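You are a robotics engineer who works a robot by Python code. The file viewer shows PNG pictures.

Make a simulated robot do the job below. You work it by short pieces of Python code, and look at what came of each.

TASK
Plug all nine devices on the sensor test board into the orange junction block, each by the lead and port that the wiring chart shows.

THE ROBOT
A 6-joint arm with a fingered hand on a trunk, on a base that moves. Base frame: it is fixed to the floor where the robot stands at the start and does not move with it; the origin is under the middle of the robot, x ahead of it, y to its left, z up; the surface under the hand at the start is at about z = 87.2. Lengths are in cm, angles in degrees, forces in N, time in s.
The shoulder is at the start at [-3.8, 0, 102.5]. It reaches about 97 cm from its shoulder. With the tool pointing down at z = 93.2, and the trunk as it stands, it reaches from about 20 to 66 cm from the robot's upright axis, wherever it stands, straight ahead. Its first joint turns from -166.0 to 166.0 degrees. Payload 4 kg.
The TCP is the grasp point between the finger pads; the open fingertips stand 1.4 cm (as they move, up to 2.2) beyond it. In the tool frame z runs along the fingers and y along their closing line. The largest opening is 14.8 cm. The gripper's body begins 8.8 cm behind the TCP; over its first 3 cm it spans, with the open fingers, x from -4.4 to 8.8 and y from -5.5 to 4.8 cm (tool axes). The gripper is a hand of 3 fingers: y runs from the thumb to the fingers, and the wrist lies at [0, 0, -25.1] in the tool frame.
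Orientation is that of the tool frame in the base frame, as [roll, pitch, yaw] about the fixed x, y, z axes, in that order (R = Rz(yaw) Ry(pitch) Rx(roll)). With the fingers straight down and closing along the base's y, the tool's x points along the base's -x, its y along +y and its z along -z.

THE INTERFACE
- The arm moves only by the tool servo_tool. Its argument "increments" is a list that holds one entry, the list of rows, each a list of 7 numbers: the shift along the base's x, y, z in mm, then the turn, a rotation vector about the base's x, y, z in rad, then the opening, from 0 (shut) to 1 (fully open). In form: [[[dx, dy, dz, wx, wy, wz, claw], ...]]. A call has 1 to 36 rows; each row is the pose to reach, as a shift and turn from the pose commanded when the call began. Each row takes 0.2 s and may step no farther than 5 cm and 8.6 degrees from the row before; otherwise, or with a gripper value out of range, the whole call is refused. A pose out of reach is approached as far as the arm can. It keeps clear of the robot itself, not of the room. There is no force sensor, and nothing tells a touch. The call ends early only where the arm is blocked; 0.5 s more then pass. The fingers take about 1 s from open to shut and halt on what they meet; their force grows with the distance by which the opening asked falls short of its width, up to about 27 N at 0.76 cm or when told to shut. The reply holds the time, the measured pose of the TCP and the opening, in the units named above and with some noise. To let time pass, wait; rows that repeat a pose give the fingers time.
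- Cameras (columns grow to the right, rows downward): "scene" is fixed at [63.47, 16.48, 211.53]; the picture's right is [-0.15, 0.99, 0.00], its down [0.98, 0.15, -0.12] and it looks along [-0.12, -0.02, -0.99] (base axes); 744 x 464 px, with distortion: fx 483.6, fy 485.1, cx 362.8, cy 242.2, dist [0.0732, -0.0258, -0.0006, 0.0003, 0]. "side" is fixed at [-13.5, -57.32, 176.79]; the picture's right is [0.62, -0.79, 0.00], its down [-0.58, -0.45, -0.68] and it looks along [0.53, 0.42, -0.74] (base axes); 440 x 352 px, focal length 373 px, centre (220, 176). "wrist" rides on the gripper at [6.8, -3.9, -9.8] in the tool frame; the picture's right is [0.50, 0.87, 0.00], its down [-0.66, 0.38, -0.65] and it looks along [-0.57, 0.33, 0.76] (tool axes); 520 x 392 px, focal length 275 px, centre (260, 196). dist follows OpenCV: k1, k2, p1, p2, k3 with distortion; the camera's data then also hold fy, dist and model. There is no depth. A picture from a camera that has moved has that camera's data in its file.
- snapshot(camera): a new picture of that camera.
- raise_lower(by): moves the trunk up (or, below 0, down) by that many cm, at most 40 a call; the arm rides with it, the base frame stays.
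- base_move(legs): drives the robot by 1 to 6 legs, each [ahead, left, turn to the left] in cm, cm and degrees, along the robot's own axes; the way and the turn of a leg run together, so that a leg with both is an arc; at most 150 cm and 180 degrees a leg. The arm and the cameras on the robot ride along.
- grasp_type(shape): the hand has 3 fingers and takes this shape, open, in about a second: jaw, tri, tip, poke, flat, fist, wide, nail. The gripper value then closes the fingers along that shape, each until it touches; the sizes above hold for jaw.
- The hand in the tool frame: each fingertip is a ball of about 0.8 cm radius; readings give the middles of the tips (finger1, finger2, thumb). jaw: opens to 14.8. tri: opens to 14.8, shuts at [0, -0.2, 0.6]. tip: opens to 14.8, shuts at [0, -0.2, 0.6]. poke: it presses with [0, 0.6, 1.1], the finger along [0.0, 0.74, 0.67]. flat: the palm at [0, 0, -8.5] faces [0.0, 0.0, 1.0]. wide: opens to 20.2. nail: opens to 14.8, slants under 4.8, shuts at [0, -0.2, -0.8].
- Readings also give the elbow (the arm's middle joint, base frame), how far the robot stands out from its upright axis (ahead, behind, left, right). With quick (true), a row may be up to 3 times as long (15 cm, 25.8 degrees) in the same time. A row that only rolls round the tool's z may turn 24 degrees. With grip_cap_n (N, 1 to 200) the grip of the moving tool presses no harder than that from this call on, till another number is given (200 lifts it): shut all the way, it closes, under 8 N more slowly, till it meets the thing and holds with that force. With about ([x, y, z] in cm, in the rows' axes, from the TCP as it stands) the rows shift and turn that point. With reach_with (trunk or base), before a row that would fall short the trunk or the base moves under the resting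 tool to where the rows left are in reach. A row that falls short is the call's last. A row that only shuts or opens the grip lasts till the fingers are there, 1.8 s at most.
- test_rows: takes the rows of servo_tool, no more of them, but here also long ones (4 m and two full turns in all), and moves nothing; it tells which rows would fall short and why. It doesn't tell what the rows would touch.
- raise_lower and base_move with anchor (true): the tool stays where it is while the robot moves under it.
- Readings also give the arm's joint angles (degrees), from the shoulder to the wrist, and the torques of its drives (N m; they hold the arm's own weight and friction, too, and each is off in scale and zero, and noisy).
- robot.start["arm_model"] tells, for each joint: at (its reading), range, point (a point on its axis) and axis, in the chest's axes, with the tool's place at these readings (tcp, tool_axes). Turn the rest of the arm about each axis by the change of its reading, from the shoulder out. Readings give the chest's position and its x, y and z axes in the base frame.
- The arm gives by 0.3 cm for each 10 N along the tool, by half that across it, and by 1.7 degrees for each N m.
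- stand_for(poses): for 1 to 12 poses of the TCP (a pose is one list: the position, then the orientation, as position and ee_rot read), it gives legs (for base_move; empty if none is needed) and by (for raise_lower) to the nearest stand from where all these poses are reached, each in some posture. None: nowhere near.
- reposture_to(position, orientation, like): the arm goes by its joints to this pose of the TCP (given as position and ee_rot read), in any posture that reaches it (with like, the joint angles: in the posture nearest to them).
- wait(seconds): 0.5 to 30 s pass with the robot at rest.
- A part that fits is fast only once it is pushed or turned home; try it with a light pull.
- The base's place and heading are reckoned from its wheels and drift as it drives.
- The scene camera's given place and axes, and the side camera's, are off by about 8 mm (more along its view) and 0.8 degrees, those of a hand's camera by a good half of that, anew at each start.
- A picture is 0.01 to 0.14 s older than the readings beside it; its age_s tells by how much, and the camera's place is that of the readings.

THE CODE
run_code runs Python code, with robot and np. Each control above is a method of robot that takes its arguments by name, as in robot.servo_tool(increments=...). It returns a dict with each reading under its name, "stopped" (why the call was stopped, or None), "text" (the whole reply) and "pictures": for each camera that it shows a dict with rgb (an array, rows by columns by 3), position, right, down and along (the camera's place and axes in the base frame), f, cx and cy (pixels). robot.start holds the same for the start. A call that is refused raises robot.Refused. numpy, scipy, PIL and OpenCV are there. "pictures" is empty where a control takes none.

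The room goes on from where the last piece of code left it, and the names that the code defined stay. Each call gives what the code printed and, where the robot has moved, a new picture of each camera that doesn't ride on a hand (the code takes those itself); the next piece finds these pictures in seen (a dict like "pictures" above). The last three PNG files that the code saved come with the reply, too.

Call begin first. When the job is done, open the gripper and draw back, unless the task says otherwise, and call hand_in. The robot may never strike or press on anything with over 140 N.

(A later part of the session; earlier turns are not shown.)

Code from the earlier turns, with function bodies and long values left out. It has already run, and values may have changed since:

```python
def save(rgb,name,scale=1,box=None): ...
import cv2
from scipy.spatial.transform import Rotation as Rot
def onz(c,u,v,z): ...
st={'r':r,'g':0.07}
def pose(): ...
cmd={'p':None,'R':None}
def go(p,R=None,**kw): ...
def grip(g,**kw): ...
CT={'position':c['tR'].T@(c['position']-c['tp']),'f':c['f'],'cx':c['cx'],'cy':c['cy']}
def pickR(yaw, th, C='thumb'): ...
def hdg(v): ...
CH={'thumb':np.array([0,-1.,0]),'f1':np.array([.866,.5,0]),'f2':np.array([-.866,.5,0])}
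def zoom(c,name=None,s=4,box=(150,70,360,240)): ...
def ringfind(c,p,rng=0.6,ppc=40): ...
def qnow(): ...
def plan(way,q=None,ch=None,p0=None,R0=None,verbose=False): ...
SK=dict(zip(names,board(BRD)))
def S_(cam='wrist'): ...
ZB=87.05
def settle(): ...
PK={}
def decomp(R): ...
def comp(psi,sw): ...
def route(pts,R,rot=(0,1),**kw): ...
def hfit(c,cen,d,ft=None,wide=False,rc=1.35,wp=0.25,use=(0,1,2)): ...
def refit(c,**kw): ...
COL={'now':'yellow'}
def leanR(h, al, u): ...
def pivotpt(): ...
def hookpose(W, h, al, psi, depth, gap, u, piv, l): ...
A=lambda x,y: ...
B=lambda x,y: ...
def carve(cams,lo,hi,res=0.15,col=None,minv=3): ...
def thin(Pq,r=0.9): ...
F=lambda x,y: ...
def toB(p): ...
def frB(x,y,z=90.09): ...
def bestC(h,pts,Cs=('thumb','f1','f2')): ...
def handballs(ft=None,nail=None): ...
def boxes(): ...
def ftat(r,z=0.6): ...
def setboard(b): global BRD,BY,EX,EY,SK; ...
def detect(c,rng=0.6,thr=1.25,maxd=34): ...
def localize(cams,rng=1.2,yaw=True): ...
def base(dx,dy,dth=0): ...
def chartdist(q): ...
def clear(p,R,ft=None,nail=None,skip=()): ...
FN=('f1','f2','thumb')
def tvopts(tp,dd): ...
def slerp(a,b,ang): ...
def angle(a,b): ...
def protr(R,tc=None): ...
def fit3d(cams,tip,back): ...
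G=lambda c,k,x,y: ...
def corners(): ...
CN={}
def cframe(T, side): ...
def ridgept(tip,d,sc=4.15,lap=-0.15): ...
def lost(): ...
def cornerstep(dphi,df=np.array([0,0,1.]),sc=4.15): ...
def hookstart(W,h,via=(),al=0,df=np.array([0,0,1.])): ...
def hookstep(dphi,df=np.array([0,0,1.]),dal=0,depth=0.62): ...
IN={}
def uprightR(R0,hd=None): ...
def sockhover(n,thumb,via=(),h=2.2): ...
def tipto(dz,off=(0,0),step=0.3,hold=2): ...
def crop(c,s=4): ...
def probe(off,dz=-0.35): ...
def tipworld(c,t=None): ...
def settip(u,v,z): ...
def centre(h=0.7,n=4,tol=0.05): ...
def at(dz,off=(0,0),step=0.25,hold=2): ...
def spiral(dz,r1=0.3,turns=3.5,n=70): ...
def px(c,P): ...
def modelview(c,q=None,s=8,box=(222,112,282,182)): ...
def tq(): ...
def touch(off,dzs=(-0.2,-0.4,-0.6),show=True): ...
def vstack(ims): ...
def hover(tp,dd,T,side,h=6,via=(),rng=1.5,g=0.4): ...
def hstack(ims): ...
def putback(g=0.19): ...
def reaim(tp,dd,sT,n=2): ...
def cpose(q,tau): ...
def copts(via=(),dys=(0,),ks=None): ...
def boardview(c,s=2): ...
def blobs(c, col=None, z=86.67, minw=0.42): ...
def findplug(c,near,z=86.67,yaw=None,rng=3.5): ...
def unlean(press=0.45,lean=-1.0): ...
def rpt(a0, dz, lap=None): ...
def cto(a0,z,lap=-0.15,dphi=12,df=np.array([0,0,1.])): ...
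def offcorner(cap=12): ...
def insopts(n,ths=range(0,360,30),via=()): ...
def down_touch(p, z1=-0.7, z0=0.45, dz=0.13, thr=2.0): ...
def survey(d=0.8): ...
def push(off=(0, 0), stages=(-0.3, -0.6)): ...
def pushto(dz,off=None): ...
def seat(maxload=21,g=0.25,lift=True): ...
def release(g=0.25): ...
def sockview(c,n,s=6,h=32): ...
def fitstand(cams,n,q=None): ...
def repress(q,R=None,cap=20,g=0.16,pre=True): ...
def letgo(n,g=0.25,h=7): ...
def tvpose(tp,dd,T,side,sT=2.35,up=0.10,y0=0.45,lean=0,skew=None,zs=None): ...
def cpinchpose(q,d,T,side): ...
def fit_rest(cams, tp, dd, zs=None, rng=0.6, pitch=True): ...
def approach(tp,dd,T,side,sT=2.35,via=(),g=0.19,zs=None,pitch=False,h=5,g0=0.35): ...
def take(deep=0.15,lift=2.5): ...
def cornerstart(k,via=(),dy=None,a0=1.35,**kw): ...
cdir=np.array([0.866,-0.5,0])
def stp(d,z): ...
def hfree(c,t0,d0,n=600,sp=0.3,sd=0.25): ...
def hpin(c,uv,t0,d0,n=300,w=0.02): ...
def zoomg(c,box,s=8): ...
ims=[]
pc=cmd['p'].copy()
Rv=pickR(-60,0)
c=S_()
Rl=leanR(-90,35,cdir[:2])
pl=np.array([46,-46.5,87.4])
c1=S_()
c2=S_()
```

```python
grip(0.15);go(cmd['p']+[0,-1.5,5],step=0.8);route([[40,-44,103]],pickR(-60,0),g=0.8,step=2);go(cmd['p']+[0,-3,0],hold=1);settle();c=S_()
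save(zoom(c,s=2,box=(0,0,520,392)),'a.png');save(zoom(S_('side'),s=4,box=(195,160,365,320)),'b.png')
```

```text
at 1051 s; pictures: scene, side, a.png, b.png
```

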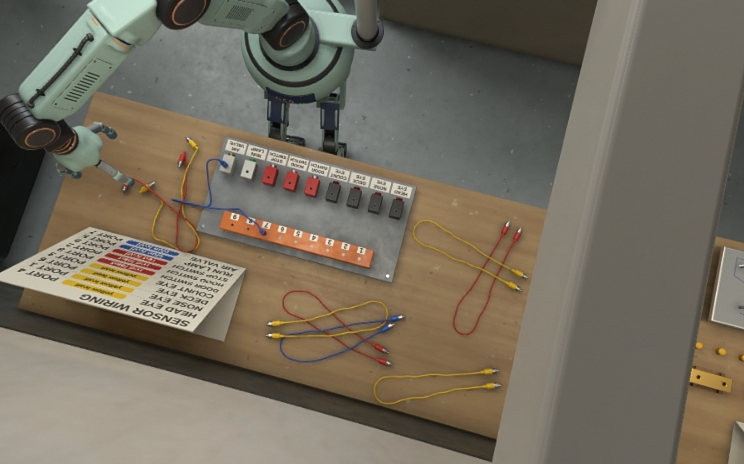

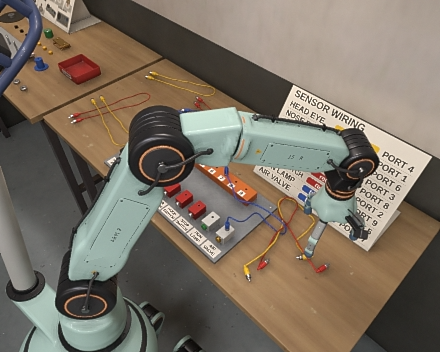

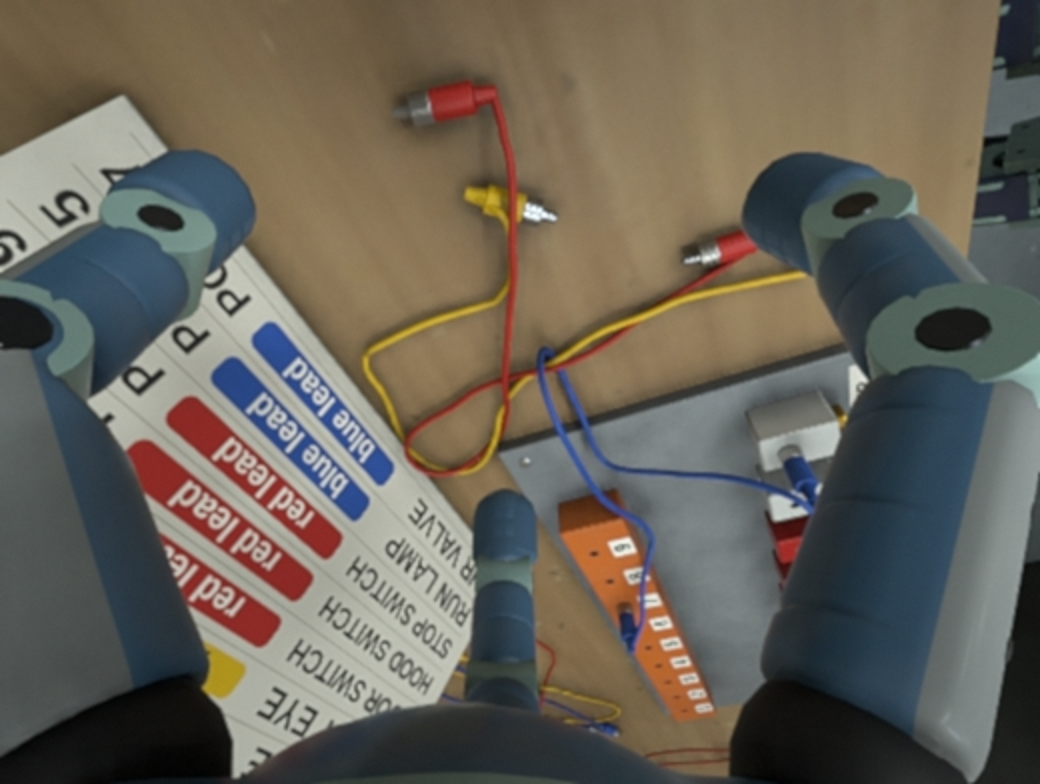

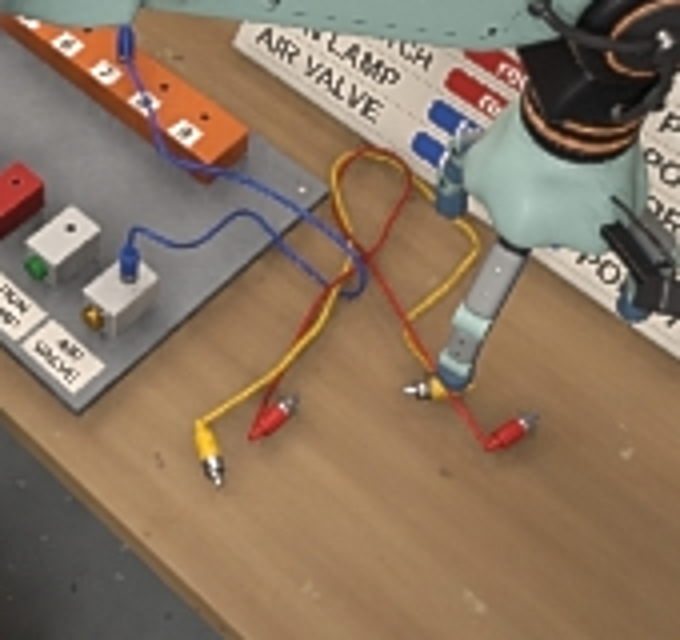

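```python
COL['now']='red';tp,dd=findplug(c,(41,-51));tvopts(tp,dd)
i1=approach(tp,dd,'thumb',1,pitch=True);i2=take();hstack([i1,i2]).save('a.png')
```

```text
plug [ 43.49 -50.46  86.67] -19.4 0.73
f1 1 cam az 138 (9.94, 'chart', 9) (-119, np.float64(-47.0))
f1 -1 cam az -22 (8.82, 'chart', 16) (-279, np.float64(114.0))
f2 1 cam az -102 (9.94, 'chart', 16) (1, np.float64(-167.0))
f2 -1 cam az 98 (8.82, 'chart', 2) (-159, np.float64(-6.0))
thumb 1 cam az 18 (8.26, 'chart', 22) (-239, np.float64(73.0))
thumb -1 cam az -142 (8.82, 'chart', 9) (-39, np.float64(-126.0))
5cm [ 43.69 -50.52  86.67] -19.0 -0.0 0.68
2.0 [ 43.82 -50.52  86.67] -19.3 -0.0 0.68 off [0.13 0.01 0.  ] (8.0, 'chart', 22)
0.4 [ 43.57 -50.37  86.67] -18.3 -0.0 0.67 off [-0.26  0.11  0.  ] (8.24, 'chart', 22)
0.4 [ 43.72 -50.51  86.67] -19.0 -0.0 0.67 off [ 0.15 -0.1   0.  ] (8.09, 'chart', 22)
press [-0.14 -0.14  0.23] cap2 [ 1.27  0.72 -1.5   0.94 -0.02 -1.73] cap6 [ 1.18  0.79 -1.41  0.74 -0.12 -1.55]
hfit tip [ 2.6  -0.93  0.91] dir [ 0.99 -0.17  0.01] phi 89.6 score 0.60 dist [1.35 1.43 1.19] s [1.73 4.25 2.5 ]
at 1072 s; pictures: scene, side, a.png
```

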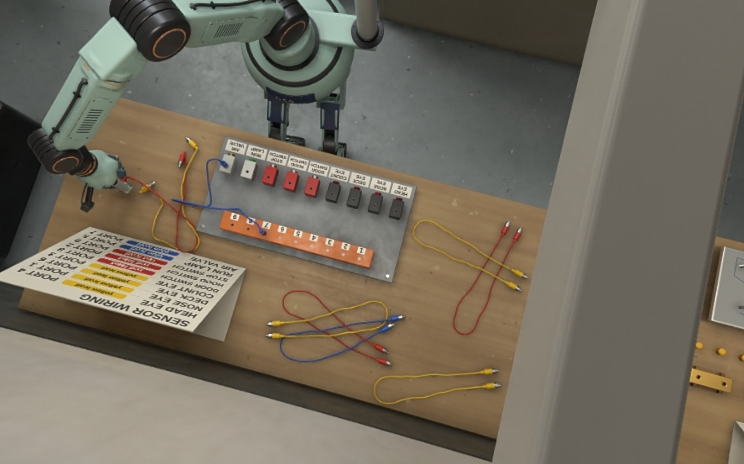

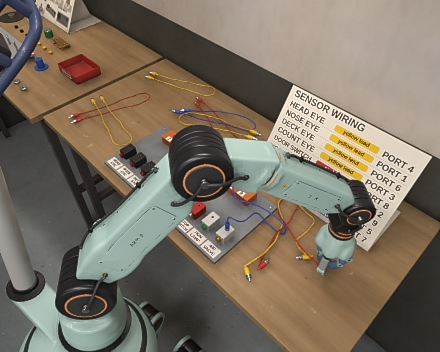

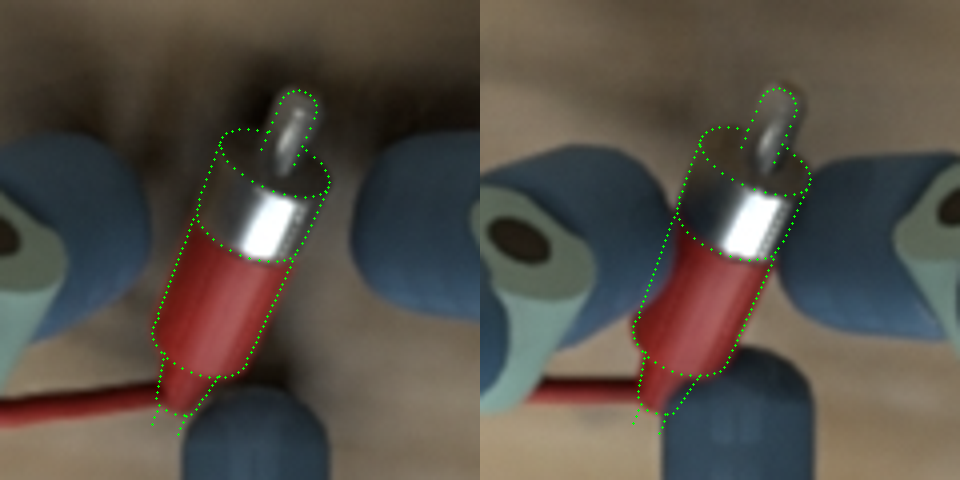

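```python
p,R=PK['p'],PK['R'];go(p+[0,0,0.3],R,step=0.6);go(p-[0,0,0.45],R,step=0.2,hold=2);print(pose()[0]-cmd['p']);grip(0,grip_cap_n=8);print(st['r']['fingertips'])
go(p+[0,0,0.4],R,step=0.25);go(p+[0,0,2.5],R,step=0.6,hold=1);grip(0,grip_cap_n=6);c=S_();i1=refit(c,rc=1.33);print(st['r']['fingertips'])
def headR(h):
    # upright tool with the held plug's tip toward world heading h
    return leanR(h,0,PK['hd'][:2])
route([[41,-51,94]],headR(-100),step=1.0,astep=5);c1=S_()
route([[40,-40,101]],headR(-105),step=1.2,astep=5);c2=S_();print(qnow())
hstack([i1]+[zoom(k,s=2,box=(130,60,400,300)) for k in (c1,c2)]).save('a.png')
```

```text
[-0.03  0.16  0.46]
[[1.21, 0.67, 0.52], [-1.27, 0.8, 0.51], [-0.01, -1.6, 0.57]]
hfit tip [ 2.62 -0.93  0.97] dir [ 0.99 -0.17  0.02] phi 88.8 score 0.58 dist [1.46 1.39 1.22] s [1.7  4.18 2.57]
[[1.19, 0.74, 0.56], [-1.32, 0.79, 0.47], [-0.11, -1.67, 0.62]]
[ 35.4  10.6  94.2   6.8  66.4 166.4]
at 1085 s; pictures: scene, side, a.png
```

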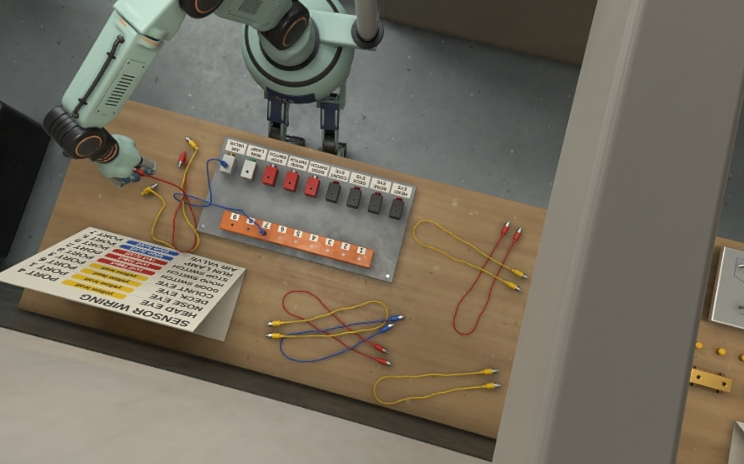

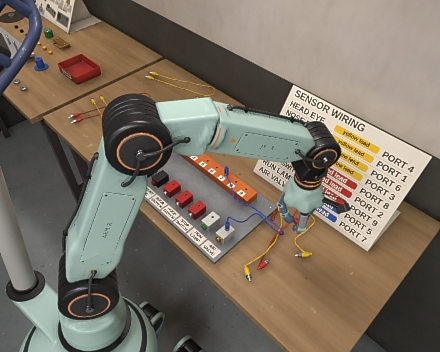

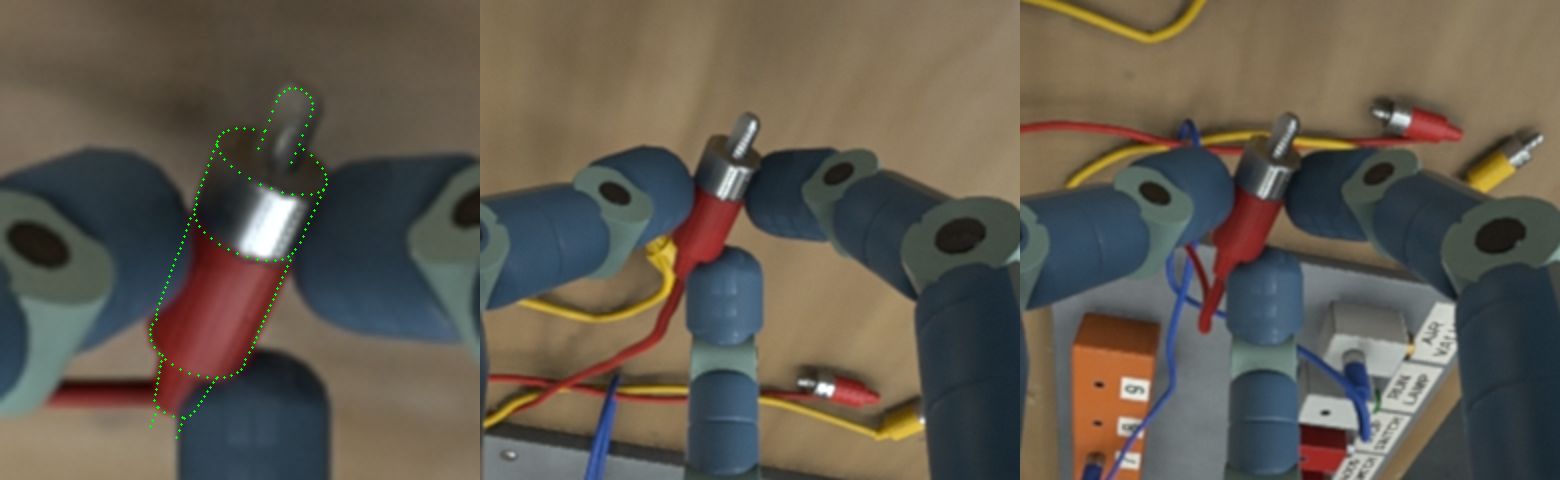

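```python
route([[39,-30,102],[41,-22,100]],headR(-15),step=1.2,astep=5);c1=S_()
go([44,-21,95],step=1.0);go([51.5,-21.5,93.2],step=0.8,hold=1);c2=S_();print(clear(*pose()))
im=cornerstart('f9');hstack([zoom(c1,s=2,box=(130,60,400,300)),im]).save('a.png')
```

```text
(1.69, 'block', 7)
board shift [-0.04  0.11] yaw 0.00 n 2 res med 0.03 max 0.03
hfit tip [ 2.6  -0.82  1.03] dir [ 0.99 -0.15  0.03] phi 88.0 score 0.60 dist [1.52 1.31 1.18] s [1.67 4.1  2.49]
skew 10 dy -13 shoulder a 0.97 relief a 1.35 l -0.23 z 0.89 fingers a,l [-1.18  0.86  1.29  0.79  0.02 -1.58]
at 1097 s; pictures: scene, side, a.png
```

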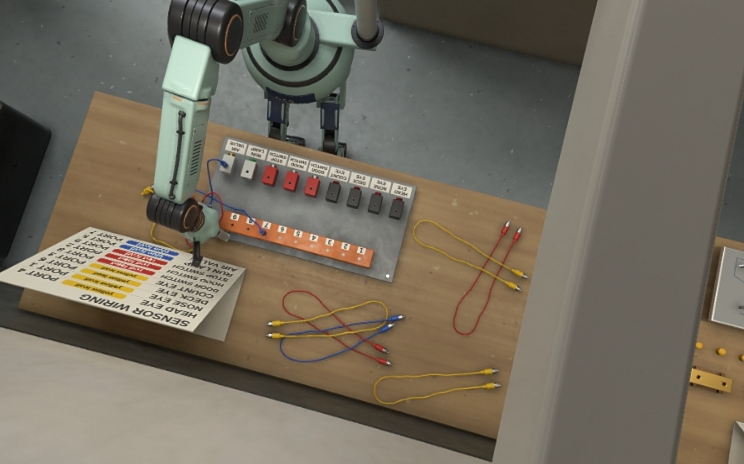

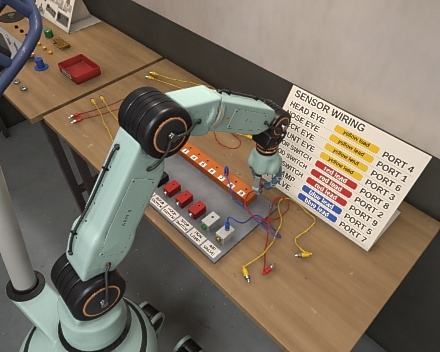

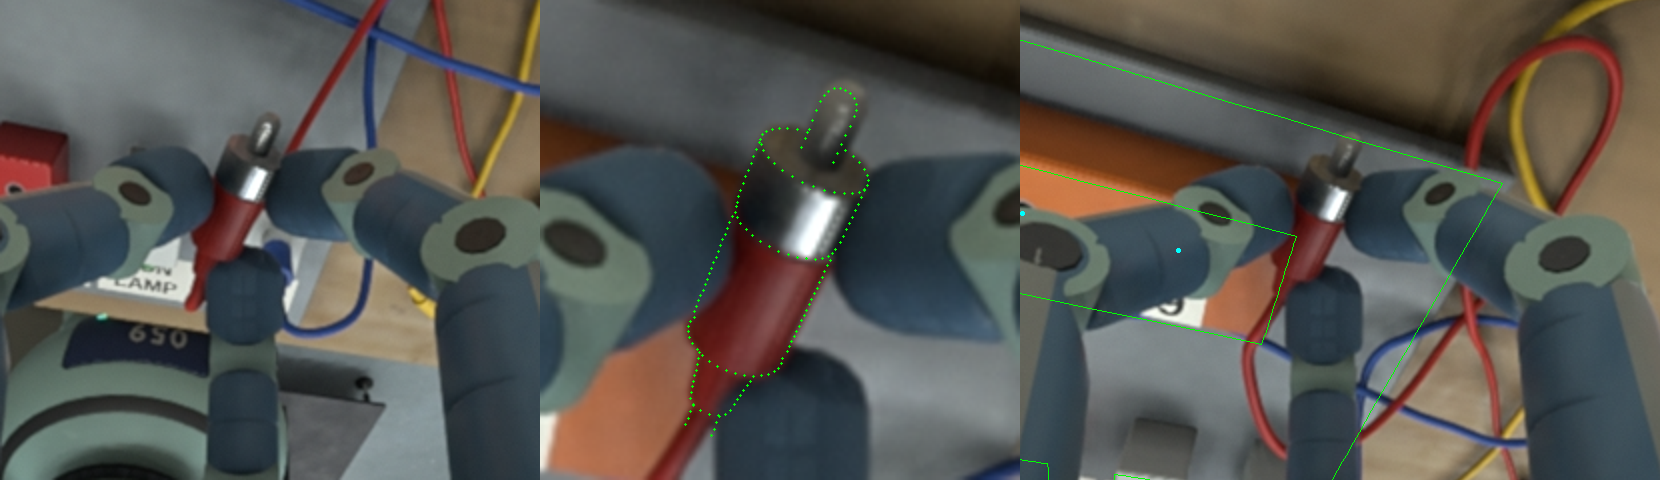

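```python
def pinch():
    # where the plug's axis passes the U-T pinch: s, and offset toward the underside
    ft=np.array(st['r']['fingertips']);a,l=cframe(PK['T'],PK['side']);iT=FN.index(PK['T']);o=[i for i in range(3) if i!=iT];iU=min(o,key=lambda i:ft[i]@a)
    m=(ft[iT]+ft[iU])/2;s=(PK['htp']-m)@PK['hd'];v=PK['htp']-s*PK['hd']-m;n=np.cross(PK['hd'],ft[iT]-ft[iU]);n/=np.linalg.norm(n);n*=np.sign(n@(a+[0,0,1]))
    return s,v@n,np.linalg.norm(ft[iT]-ft[iU])
def phi(): return np.degrees(np.arccos(PK['hd'][2]))
def cto(a0,z,lap=-0.15,dphi=12,df=np.array([0,0,1.])):
    a,l=cframe(PK['T'],PK['side']);q=a*a0+l*lap+[0,0,z];p,R=cpose(q,0);cl=clear(p,R)
    piv,ln=pivotpt();d2=slerp(PK['hd'],df,dphi)
    go(p,R,hold=2,step=0.2,astep=3);c=S_();CN['c']=c
    if lost(): raise RuntimeError('plug lost')
    with contextlib.redirect_stdout(io.StringIO()): im=hfit(c,piv+(ln-2.4)*d2,d2,rc=1.33,wide=True,wp=0.12)
    print('ridge %.2f %.2f'%(a0,z),'clr',cl[0],'err',pose()[0]-cmd['p'],'phi %.0f'%phi(),'tip',PK['htp'],'pinch s %.2f off %.2f gap %.2f'%pinch(),'sc %.2f'%PK['hs'])
    return np.asarray(im)[40:,80:400]
import io,contextlib
def tipup(steps=((1.3,1.1,0,6),(1.32,0.85,0,10),(1.3,0.6,0,12),(1.22,0.35,-0.03,12),(1.1,0.1,-0.05,10),(0.9,0.15,-0.1,5),(0.72,0.2,-0.15,5)),start=True):
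    if start:
        a,l=cframe(PK['T'],PK['side']);p,R=cpose(a*1.3+[0,0,1.7],0);go(p,R,step=0.4,hold=1);grip(0,grip_cap_n=3)
    ims=[]
    for a0,z,lap,dp in steps:
        ims.append(cto(a0,z,lap,dp));s,off,gap=pinch()
        if gap<2.35 and phi()>35 or s>3.0: print('SLIPPING');break
    return hstack(ims[-4:])
tipup().save('a.png')
```

```text
ridge 1.30 1.10 clr 0.15 err [-0.    0.05  0.09] phi 86 tip [ 2.83 -0.97  0.86] pinch s 2.25 off 0.15 gap 2.72 sc 0.58
ridge 1.32 0.85 clr 0.07 err [-0.04  0.25  0.17] phi 76 tip [ 2.87 -0.98  1.35] pinch s 2.43 off 0.09 gap 2.80 sc 0.62
ridge 1.30 0.60 clr -0.04 err [-0.01 -0.    0.06] phi 42 tip [ 2.08 -0.24  3.45] pinch s 3.25 off 0.81 gap 2.13 sc 0.67
SLIPPING
at 1102 s; pictures: scene, side, a.png
```

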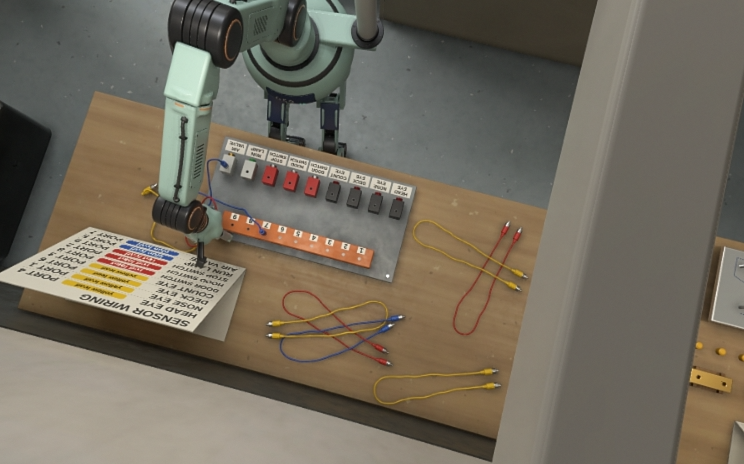

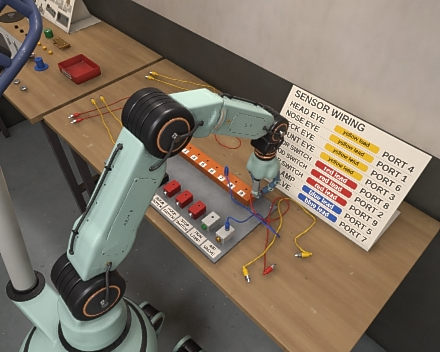

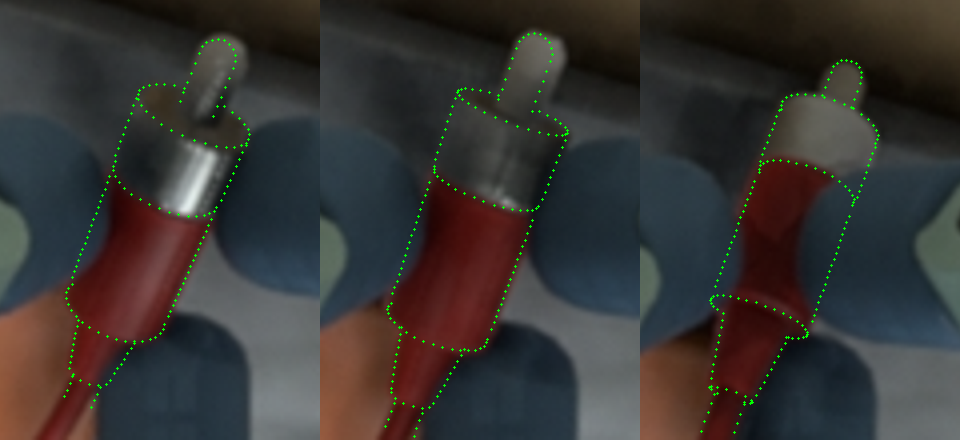

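```python
def worldplug(onz_=None):
    pp,RR=pose();t=PK['htp']-0.26*PK['hd'];cam=pp+RR@CT['position'];w=pp+RR@t;d=RR@PK['hd']
    if onz_ is not None:
        k=(onz_+0.26-cam[2])/(w[2]-cam[2]);print('depth corr %.2f'%((k-1)*np.linalg.norm(w-cam)));w=cam+(w-cam)*k
    return w+0.26*d,d
def ladderplan(taus=(30,25,20,15,10,0),s=2.6,r=1.7):
    tw,d=worldplug(ZB);R0=cmd['R'];ax=np.cross(R0[:,2],d);ax/=np.linalg.norm(ax);ph=np.degrees(np.arccos(R0[:,2]@d));best=None
    for tau in taus:
        if tau>ph-8: continue
        for dy in (0,-8,8,-16,16):
            R=Rot.from_rotvec(ax*np.radians(tau)).as_matrix()@R0;R=Rot.from_rotvec(d*np.radians(dy)).as_matrix()@R
            p=tw-s*d-R@[0,0,0.58];cl=clear(p,R,ftat(r));bad=plan([(p,R)])[0]
            if not bad and cl[0]>-0.05: print('tau',tau,'dy',dy,cl,'phi left %.0f'%(ph-tau));return p,R,tw,d
            if best is None or cl[0]>best[0]: best=(cl[0],cl[1:],tau,dy,bad)
    print('none',best)
print(ladderplan())
```

```text
depth corr 0.20
tau 30 dy -8 (0.17, 'block', 7) phi left 12
(array([ 50.73, -23.18,  89.56]), array([[ 0.85, -0.24,  0.47],
       [-0.17, -0.97, -0.19],
       [ 0.5 ,  0.08, -0.86]]), array([ 52.63, -23.85,  87.12]), array([ 0.63, -0.21, -0.75]))
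at 1102 s; pictures: none, as the robot has not moved
```

```python
def ladder(half=True,g=0.12):
    p,R,tw,d=ladderplan();p0,R0=cmd['p'].copy(),cmd['R'].copy();ims=[]
    grip(g)
    Rm=Rot.from_rotvec(0.5*Rot.from_matrix(R@R0.T).as_rotvec()).as_matrix()@R0;pm=(p0+R0@[0,0,.58]+p+R@[0,0,.58])/2-Rm@[0,0,.58];print('mid',clear(pm,Rm))
    for pp,RR in ((p0,R0),(pm,Rm),(p,R)):
        go(pp,RR,step=0.15,astep=3,hold=2);c=S_()
        with contextlib.redirect_stdout(io.StringIO()): im=hfit(c,RR.T@(tw-2.4*d-pp),RR.T@d,rc=1.6,wide=True,wp=0.03)
        t2,d2=worldplug();print('plug moved',t2-tw,d2,'tool',PK['htp'],'phi %.0f sc %.2f'%(phi(),PK['hs']),'err',pose()[0]-cmd['p']);ims.append(np.asarray(im)[:,80:400])
        if np.linalg.norm(t2-tw)>1.0: print('PLUG SHIFTED');break
    return hstack(ims)
ladder().save('a.png')
```

```text
depth corr 0.20
tau 30 dy -8 (0.17, 'block', 7) phi left 12
mid (0.21, 'block', 7)
plug moved [-0.06 -0.26 -0.19] [ 0.53 -0.32 -0.78] tool [2.05 0.1  3.81] phi 39 sc 0.69 err [-0.01  0.02  0.05]
plug moved [ 1.16 -0.48 -0.24] [ 0.5  -0.43 -0.75] tool [2.34 0.17 4.16] phi 27 sc 0.69 err [-0.03  0.15  0.15]
PLUG SHIFTED
at 1105 s; pictures: scene, side, a.png
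```

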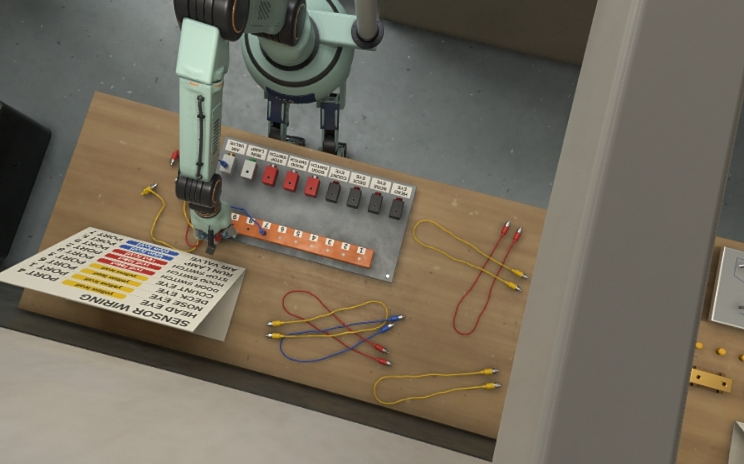

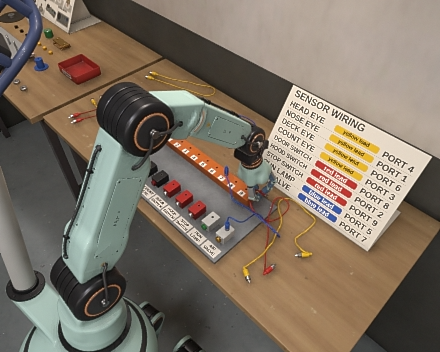

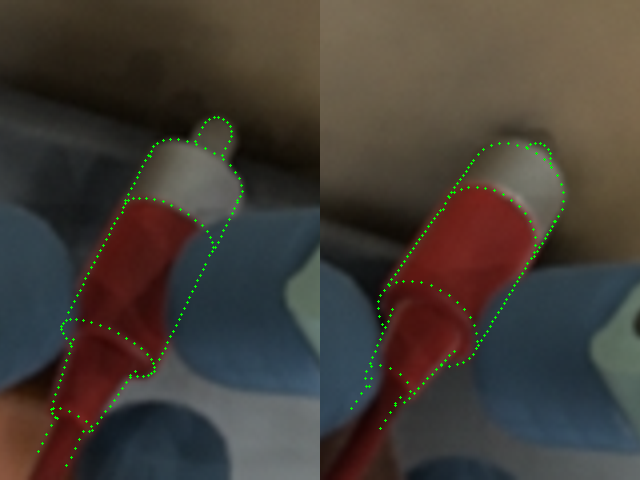

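```python
def follow(frac,s=2.55,r=1.85,bias=0.25,taus=(25,20,15,10,5,0)):
    tw,d=worldplug();pp,RR=pose();cam=pp+RR@CT['position'];tw=tw+(tw-cam)/np.linalg.norm(tw-cam)*bias
    R0=cmd['R'];ax=np.cross(R0[:,2],d);ax/=np.linalg.norm(ax);ph=np.degrees(np.arccos(R0[:,2]@d));sol=None
    for tau in taus:
        if tau>max(0,ph-6): continue
        for dy in (0,-8,8):
            R=Rot.from_rotvec(ax*np.radians(tau)).as_matrix()@R0;R=Rot.from_rotvec(d*np.radians(dy)).as_matrix()@R
            p=tw-s*d-R@[0,0,0.58];cl=clear(p,R,ftat(r))
            if cl[0]>-0.02 and not plan([(p,R)])[0]: sol=(p,R);print('tau',tau,dy,cl);break
        if sol: break
    if sol is None: raise RuntimeError('no room %s'%(cl,))
    Rm=Rot.from_rotvec(frac*Rot.from_matrix(R@R0.T).as_rotvec()).as_matrix()@R0;pm=(1-frac)*(cmd['p']+R0@[0,0,.58])+frac*(p+R@[0,0,.58])-Rm@[0,0,.58]
    t0=worldplug()[0];go(pm,Rm,step=0.15,astep=3,hold=2);c=S_()
    with contextlib.redirect_stdout(io.StringIO()): im=hfit(c,Rm.T@(t0-2.4*d-pm),Rm.T@d,rc=1.7,wide=True,wp=0.02)
    t2,d2=worldplug();ax0=PK['htp']-PK['hd']*(PK['htp'][2]-0.58)/PK['hd'][2]
    print('plug',t2,'moved',t2-t0,d2,'axis at tips',ax0[:2],'s %.2f phi %.0f sc %.2f'%((PK['htp'][2]-0.58)/PK['hd'][2],phi(),PK['hs']),'err',pose()[0]-cmd['p']);return np.asarray(im)[:,60:420]
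grip(0.15);ims=[follow(0.5)];hstack(ims+[zoom(S_(),s=2,box=(130,40,400,280))]).save('a.png')
```

```text
tau 20 -8 (0.12, 'block', 11)
plug [ 53.84 -24.13  86.92] moved [0.06 0.19 0.06] [ 0.5  -0.48 -0.72] axis at tips [ 0.46 -0.63] s 3.12 phi 20 sc 0.71 err [0.05 0.15 0.04]
at 1107 s; pictures: scene, side, a.png
```

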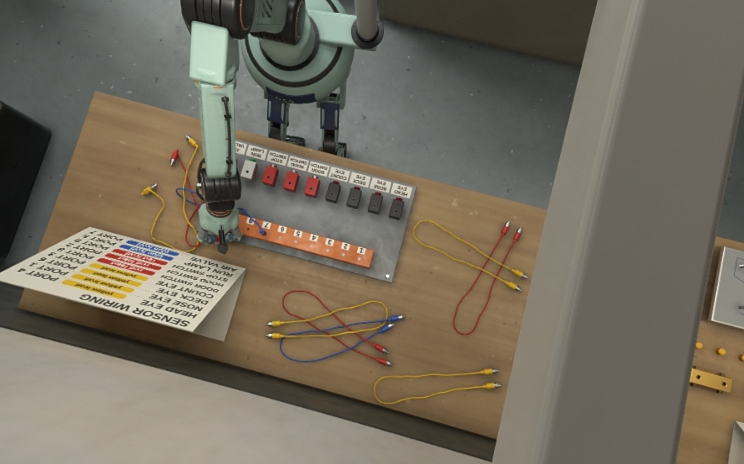

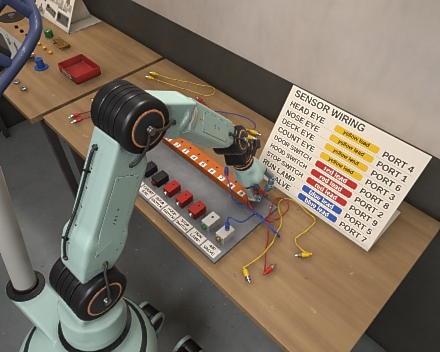

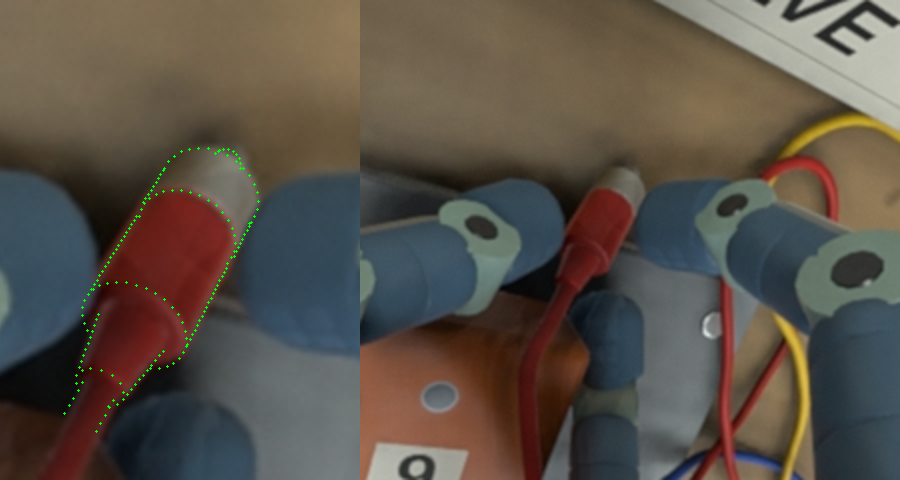

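```python
ims=[follow(1.0,bias=0.3)]
grip(0,grip_cap_n=2);print(st['r']['fingertips']);c=S_();ims.append(hfit(c,PK['htp']-2.4*PK['hd'],PK['hd'],rc=1.35,wide=True));hstack(ims).save('a.png')
```

```text
tau 10 -8 (0.05, 'block', 10)
plug [ 54.3  -24.06  86.54] moved [ 0.46  0.07 -0.38] [ 0.55 -0.52 -0.66] axis at tips [ 0.09 -0.29] s 2.88 phi 15 sc 0.70 err [ 0.04  0.19 -0.  ]
[[0.83, 0.56, 0.59], [-1.31, 0.86, 0.58], [-0.04, -1.51, 0.59]]
hfit tip [0.56 0.32 3.8 ] dir [0.27 0.18 0.95] phi 19.0 score 0.56 dist [1.38 1.48 1.26] s [2.92 3.46 3.53]
at 1111 s; pictures: scene, side, a.png
```

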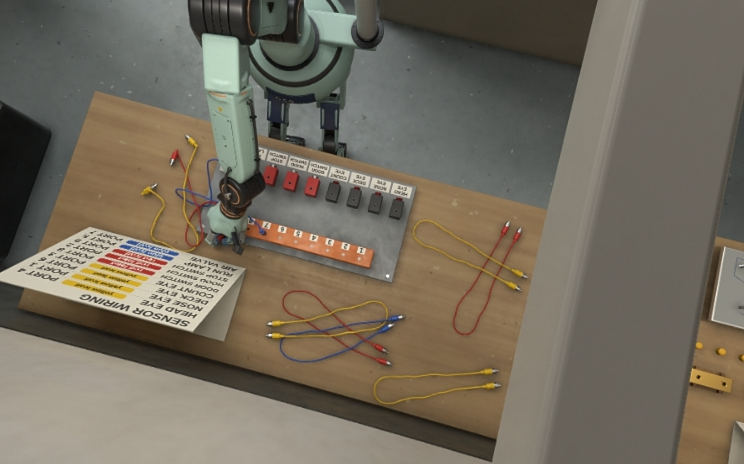

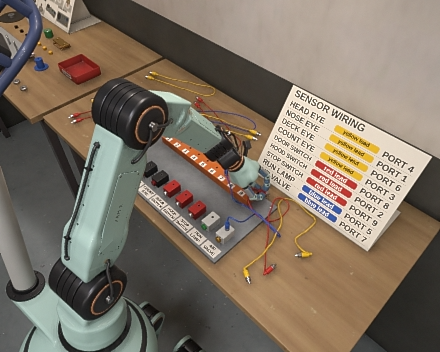

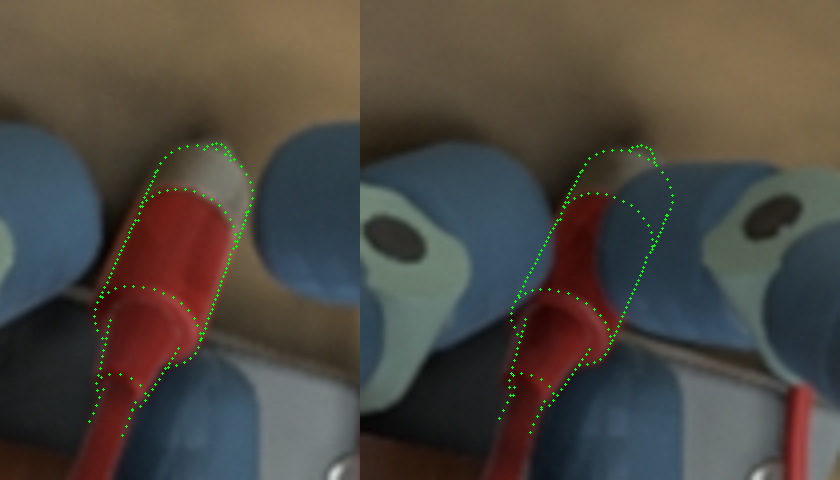

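```python
R=cmd['R'];adv=PK['htp']-2.6*PK['hd']-[0,0,0.58];p=cmd['p']+R@adv;print(adv,clear(p,R,ftat(1.75)))
grip(0.125);go(p,R,step=0.15,hold=2);print(pose()[0]-cmd['p']);c=S_();i0=hfit(c,PK['htp']-2.4*PK['hd']-adv,PK['hd'],rc=1.7,wide=True,wp=0.03)
grip(0,grip_cap_n=2);print(st['r']['fingertips']);c=S_();i1=refit(c,rc=1.35,wide=True);hstack([i0,i1]).save('a.png')
```

```text
[-0.14 -0.14  0.77] (-0.5, 'board', 7)
[-0.3   0.22  0.54]
hfit tip [1.08 0.21 3.26] dir [0.23 0.17 0.96] phi 16.6 score 0.68 dist [1.57 1.99 1.53] s [2.35 3.06 3.02]
[[1.1, 0.73, 0.59], [-0.98, 0.95, 0.37], [-0.02, -1.24, 0.56]]
hfit tip [0.94 0.61 3.6 ] dir [0.3  0.19 0.93] phi 20.8 score 0.53 dist [1.26 1.32 1.21] s [2.74 3.54 3.48]
at 1115 s; pictures: scene, side, a.png
```

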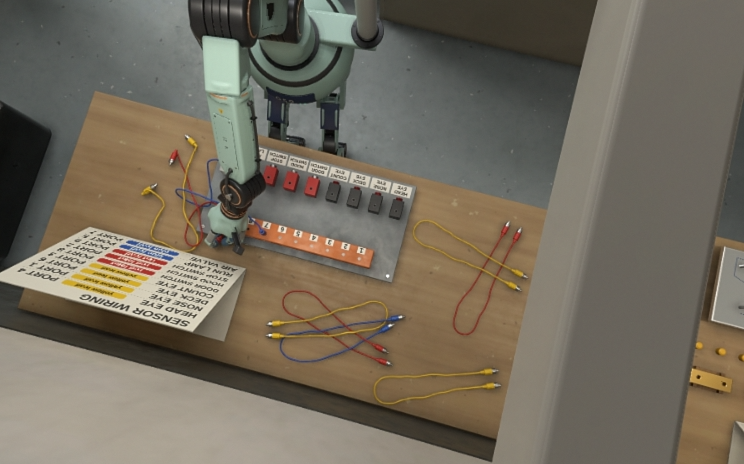

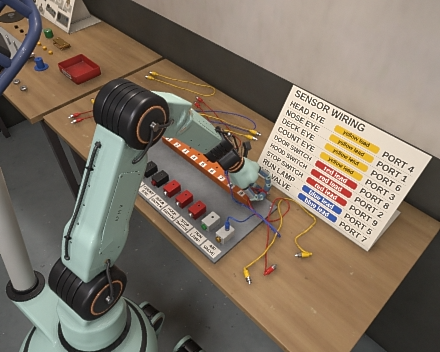

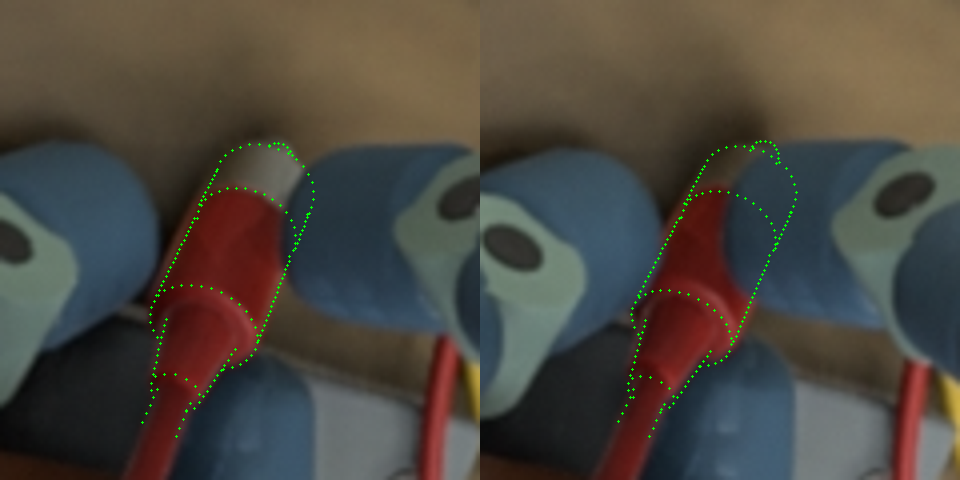

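```python
go(cmd['p']+[-0.25,0.2,0.55],step=0.2);grip(0,grip_cap_n=5);go(cmd['p']+[0.3,-0.1,1.5],step=0.3);go(cmd['p']+[0,0,4],step=0.6,hold=1);c=S_();print(st['r']['fingertips'],lost())
i0=refit(c,rc=1.3,wide=True)
Rv=comp(decomp(cmd['R'])[0],np.zeros(3));route([[49,-20,96]],Rv,step=1,astep=5);grip(0,grip_cap_n=9);c=S_();print(st['r']['fingertips']);i1=refit(c,rc=1.3,wide=True);hstack([i0,i1]).save('a.png')
```

```text
[[1.08, 0.67, 0.57], [-1.11, 0.93, 0.44], [-0.01, -1.35, 0.69]] False
hfit tip [0.84 0.42 3.78] dir [0.26 0.14 0.96] phi 17.2 score 0.66 dist [1.27 1.42 1.31] s [2.96 3.63 3.41]
[[0.97, 0.77, 0.65], [-1.3, 0.77, 0.43], [0.03, -1.23, 0.66]]
hfit tip [0.62 0.39 3.91] dir [0.24 0.11 0.97] phi 15.2 score 0.61 dist [1.33 1.32 1.27] s [3.02 3.77 3.45]
at 1123 s; pictures: scene, side, a.png
```

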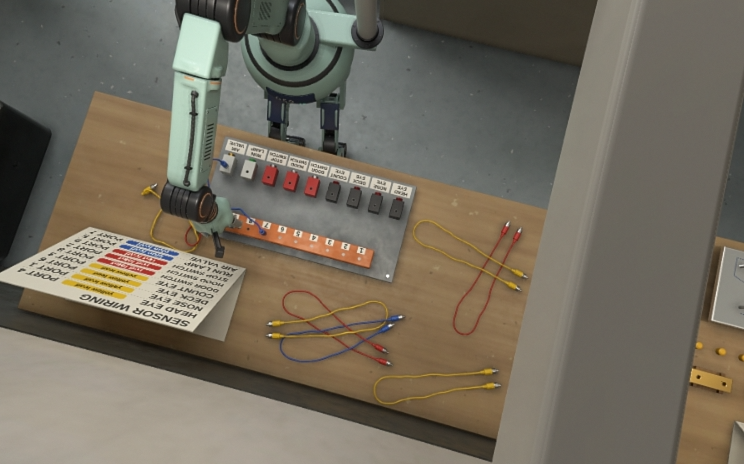

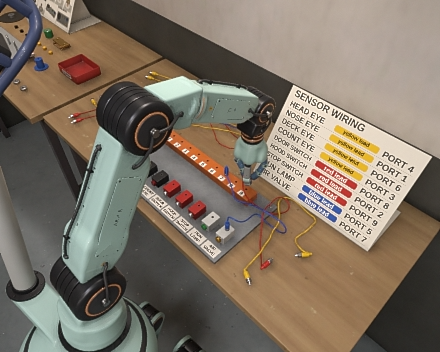

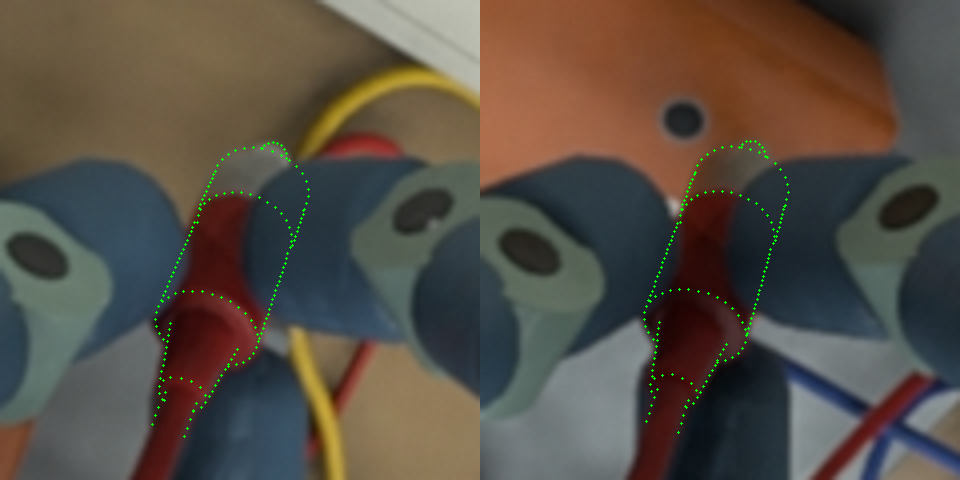

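```python
def sockhover(n,thumb=None,via=(),h=2.0):
    thumb=hdg(cmd['R']@CH['thumb']) if thumb is None else thumb
    R=uprightR(pickR(thumb,0));p=SK[n]-R@PK['htp']
    route(list(via)+[p+[0,0,h+1.5]],R,step=2.0);go(p+[0,0,h],R,hold=2,step=1);settle();c=S_()
    if lost(): raise RuntimeError('plug lost')
    im=refit(c,rc=1.27)
    localize([c],0.7,yaw=False);q,s=ringfind(c,SK[n],0.4);print('socket',q-SK[n],round(s,2))
    IN.clear();IN.update(n=n,q=q if s>1.2 else SK[n].copy(),R=uprightR(R),c=c)
    print(clear(IN['q']-[0,0,0.88]-IN['R']@PK['htp'],IN['R']))
    return im
def survey(d=0.8,z0=0.6):
    R=IN['R'];q=IN['q'];cam=R@(CT['position']-PK['htp']);u=-cam[:2]/np.linalg.norm(cam[:2]);IN['u']=u
    p=q+[*(u*d),0]-R@PK['htp'];go(p+[0,0,1.1],R,step=0.5)
    zc=down_touch(p,z0=z0)
    if zc is None: raise RuntimeError('no touch')
    c=S_();i1=refit(c,rc=1.25);uv=px(CT,PK['htp']-0.2*PK['hd']);t=onz(c,uv[0],uv[1],q[2]+0.2);qq,s=ringfind(c,q,0.5)
    print('zc %.2f'%zc,'tip-q',(t-qq)[:2],'expected',u*d,'ring %.2f'%s,(qq-q)[:2],'tip z by fit %.2f'%(tipworld(c)[2]-q[2]))
    IN.update(p0=cmd['p']+[*(qq-t)[:2],0],qs=qq,c=c,s=s);IN['p0'][2]=p[2]+zc
    go(cmd['p']+[0,0,0.5],step=0.25)
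    return hstack([i1,modelview(c,qq,s=6,box=(220,100,290,180))])
i0=sockhover('p9');i1=survey();push();c=S_();hstack([i1,zoom(c,s=4,box=(200,100,300,220))]).save('a.png')
```

```text
hfit tip [0.61 0.37 3.89] dir [0.23 0.11 0.97] phi 14.7 score 0.71 dist [1.26 1.34 1.25] s [3.07 3.74 3.43]
board shift [ 0.08 -0.11] yaw 0.00 n 5 res med 0.01 max 0.04
socket [-0.01  0.01  0.  ] 1.43
(1.39, 'block', 0)
touch 0.47:-0.5 0.34:0.1 0.21:0.1 0.08:0.1 -0.05:0.8 -0.18:2.3 pose z 0.01
hfit tip [0.45 0.34 3.76] dir [0.17 0.11 0.98] phi 12.0 score 0.60 dist [1.32 1.41 1.22] s [3.03 3.51 3.28]
zc -0.04 tip-q [-1.12 -0.16] expected [-0.79 -0.13] ring 1.39 [0.16 0.08] tip z by fit 0.07
dz -0.30 depth 0.12 load 4.7 by load 0.16 [-0.1   0.14]
dz -0.60 depth 0.54 load 8.9 by load 0.33 [0.05 0.  ]
at 1136 s; pictures: scene, side, a.png
```

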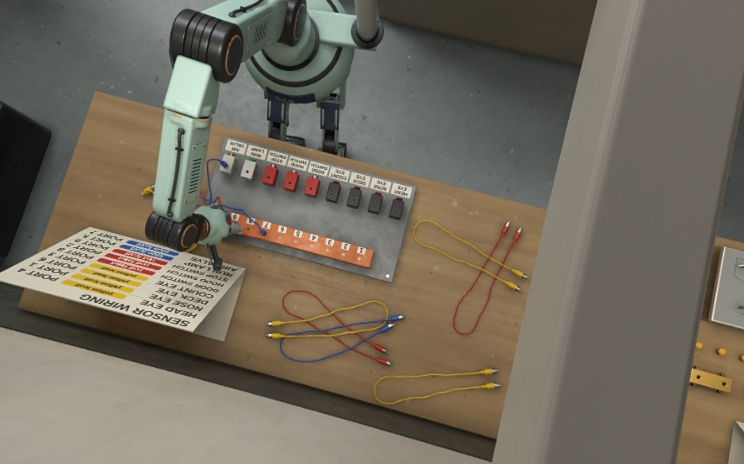

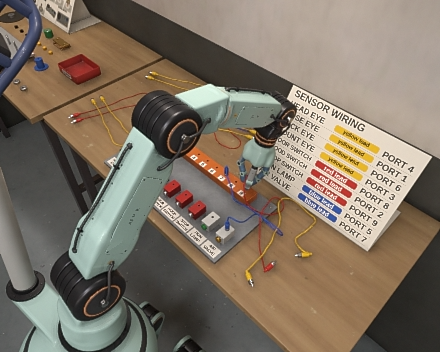

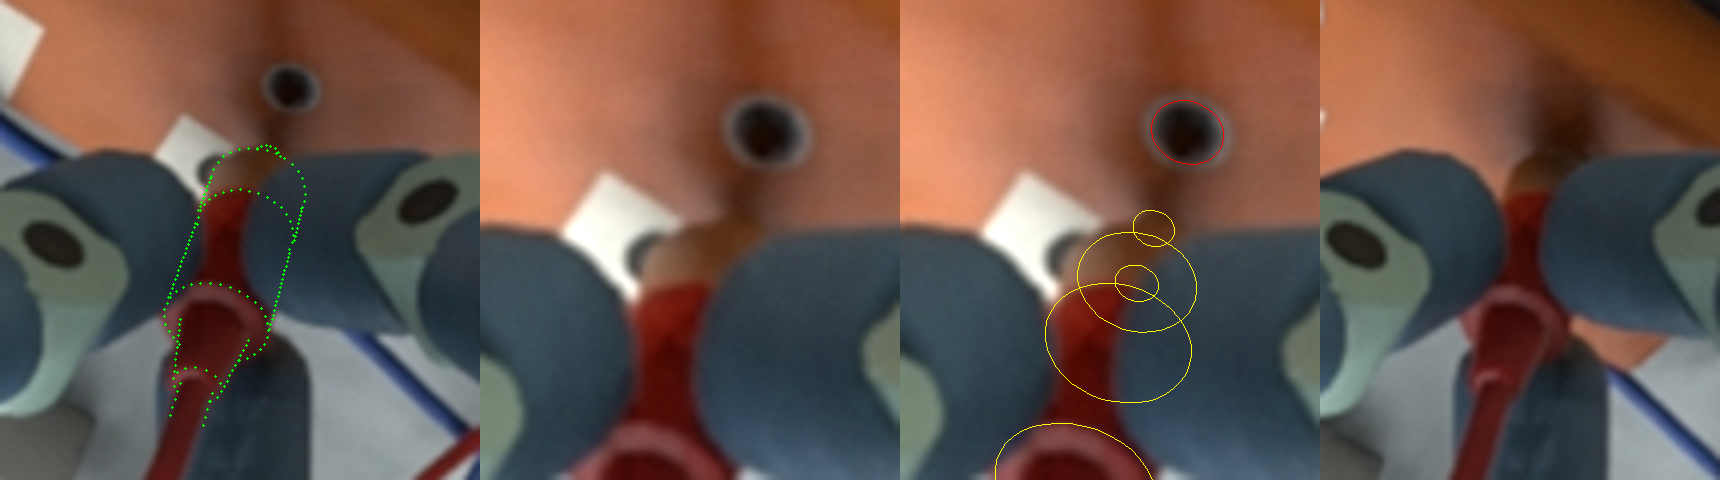

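```python
def shiftpx(c0,c1,box=(150,20,370,105)):
    a,b=[cv2.cvtColor(np.ascontiguousarray(k['rgb'][box[1]:box[3],box[0]:box[2]]),cv2.COLOR_RGB2GRAY).astype(np.float32) for k in (c0,c1)]
    (dx,dy),r=cv2.phaseCorrelate(a,b,cv2.createHanningWindow(a.shape[::-1],cv2.CV_32F));return round(dx,1),round(dy,1)
def repress(q,R=None,cap=20,g=0.15):
    R=comp(decomp(cmd['R'])[0],np.zeros(3)) if R is None else R
    p=np.array([q[0],q[1],90.09+2.45])-R@[0,-0.05,0]
    grip(g);go(p,R,step=0.3,astep=3,hold=1);grip(0,grip_cap_n=cap);settle();z0=pose()[0][2];t0=np.array(tq());c0=S_();out=[];cs=[c0]
    for dz in (-0.4,-0.8,0.0,0.2,-0.65,0):
        go(p+[0,0,dz],R,step=0.2,hold=2);t=np.array(tq())-t0;c=S_();out.append('%.2f: %.2f %.0fN %s'%(dz,pose()[0][2]-z0,t[0]+2*t[1],shiftpx(c0,c)))
        if dz in (-0.8,0.2): cs.append(c)
    print(' | '.join(out),np.array(st['r']['fingertips']).ravel())
    return hstack([zoom(k,s=4,box=(215,105,285,215)) for k in cs])
def finish(cap=14):
    grip(0,grip_cap_n=cap)
    for dz in (-0.9,-1.2,-1.5): d,ld=pushto(dz)
    if d<0.55: raise RuntimeError('not in')
    pushto(-d-0.05);c=S_()
    im=repress(IN['qs']);letgo(IN['n']);c2=S_()
    return hstack([zoom(c,s=4,box=(215,105,285,215)),im,zoom(c2,s=1,box=(0,0,520,392))])
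finish().save('a.png')
```

```text
dz -0.90 depth 0.61 load 11.3 by load 0.56 [0.02 0.  ]
dz -1.20 depth 0.93 load 13.1 by load 0.81 [-0.07  0.09]
dz -1.50 depth 1.00 load 14.5 by load 1.06 [0.01 0.06]
dz -1.05 depth 0.93 load 3.7 by load 0.94 [-0.1   0.14]
-0.40: -0.01 7N (0.1, 0.2) | -0.80: -0.12 16N (0.3, 0.7) | 0.00: -0.06 -5N (0.7, -0.6) | 0.20: 0.24 -11N (0.6, -0.4) | -0.65: 0.00 13N (0.4, -0.4) | 0.00: 0.28 -0N (2.6, 0.1) [ 1.1   0.61  0.72 -1.08  0.64  0.61 -0.08 -1.07  0.63]
at 1158 s; pictures: scene, side, a.png
```

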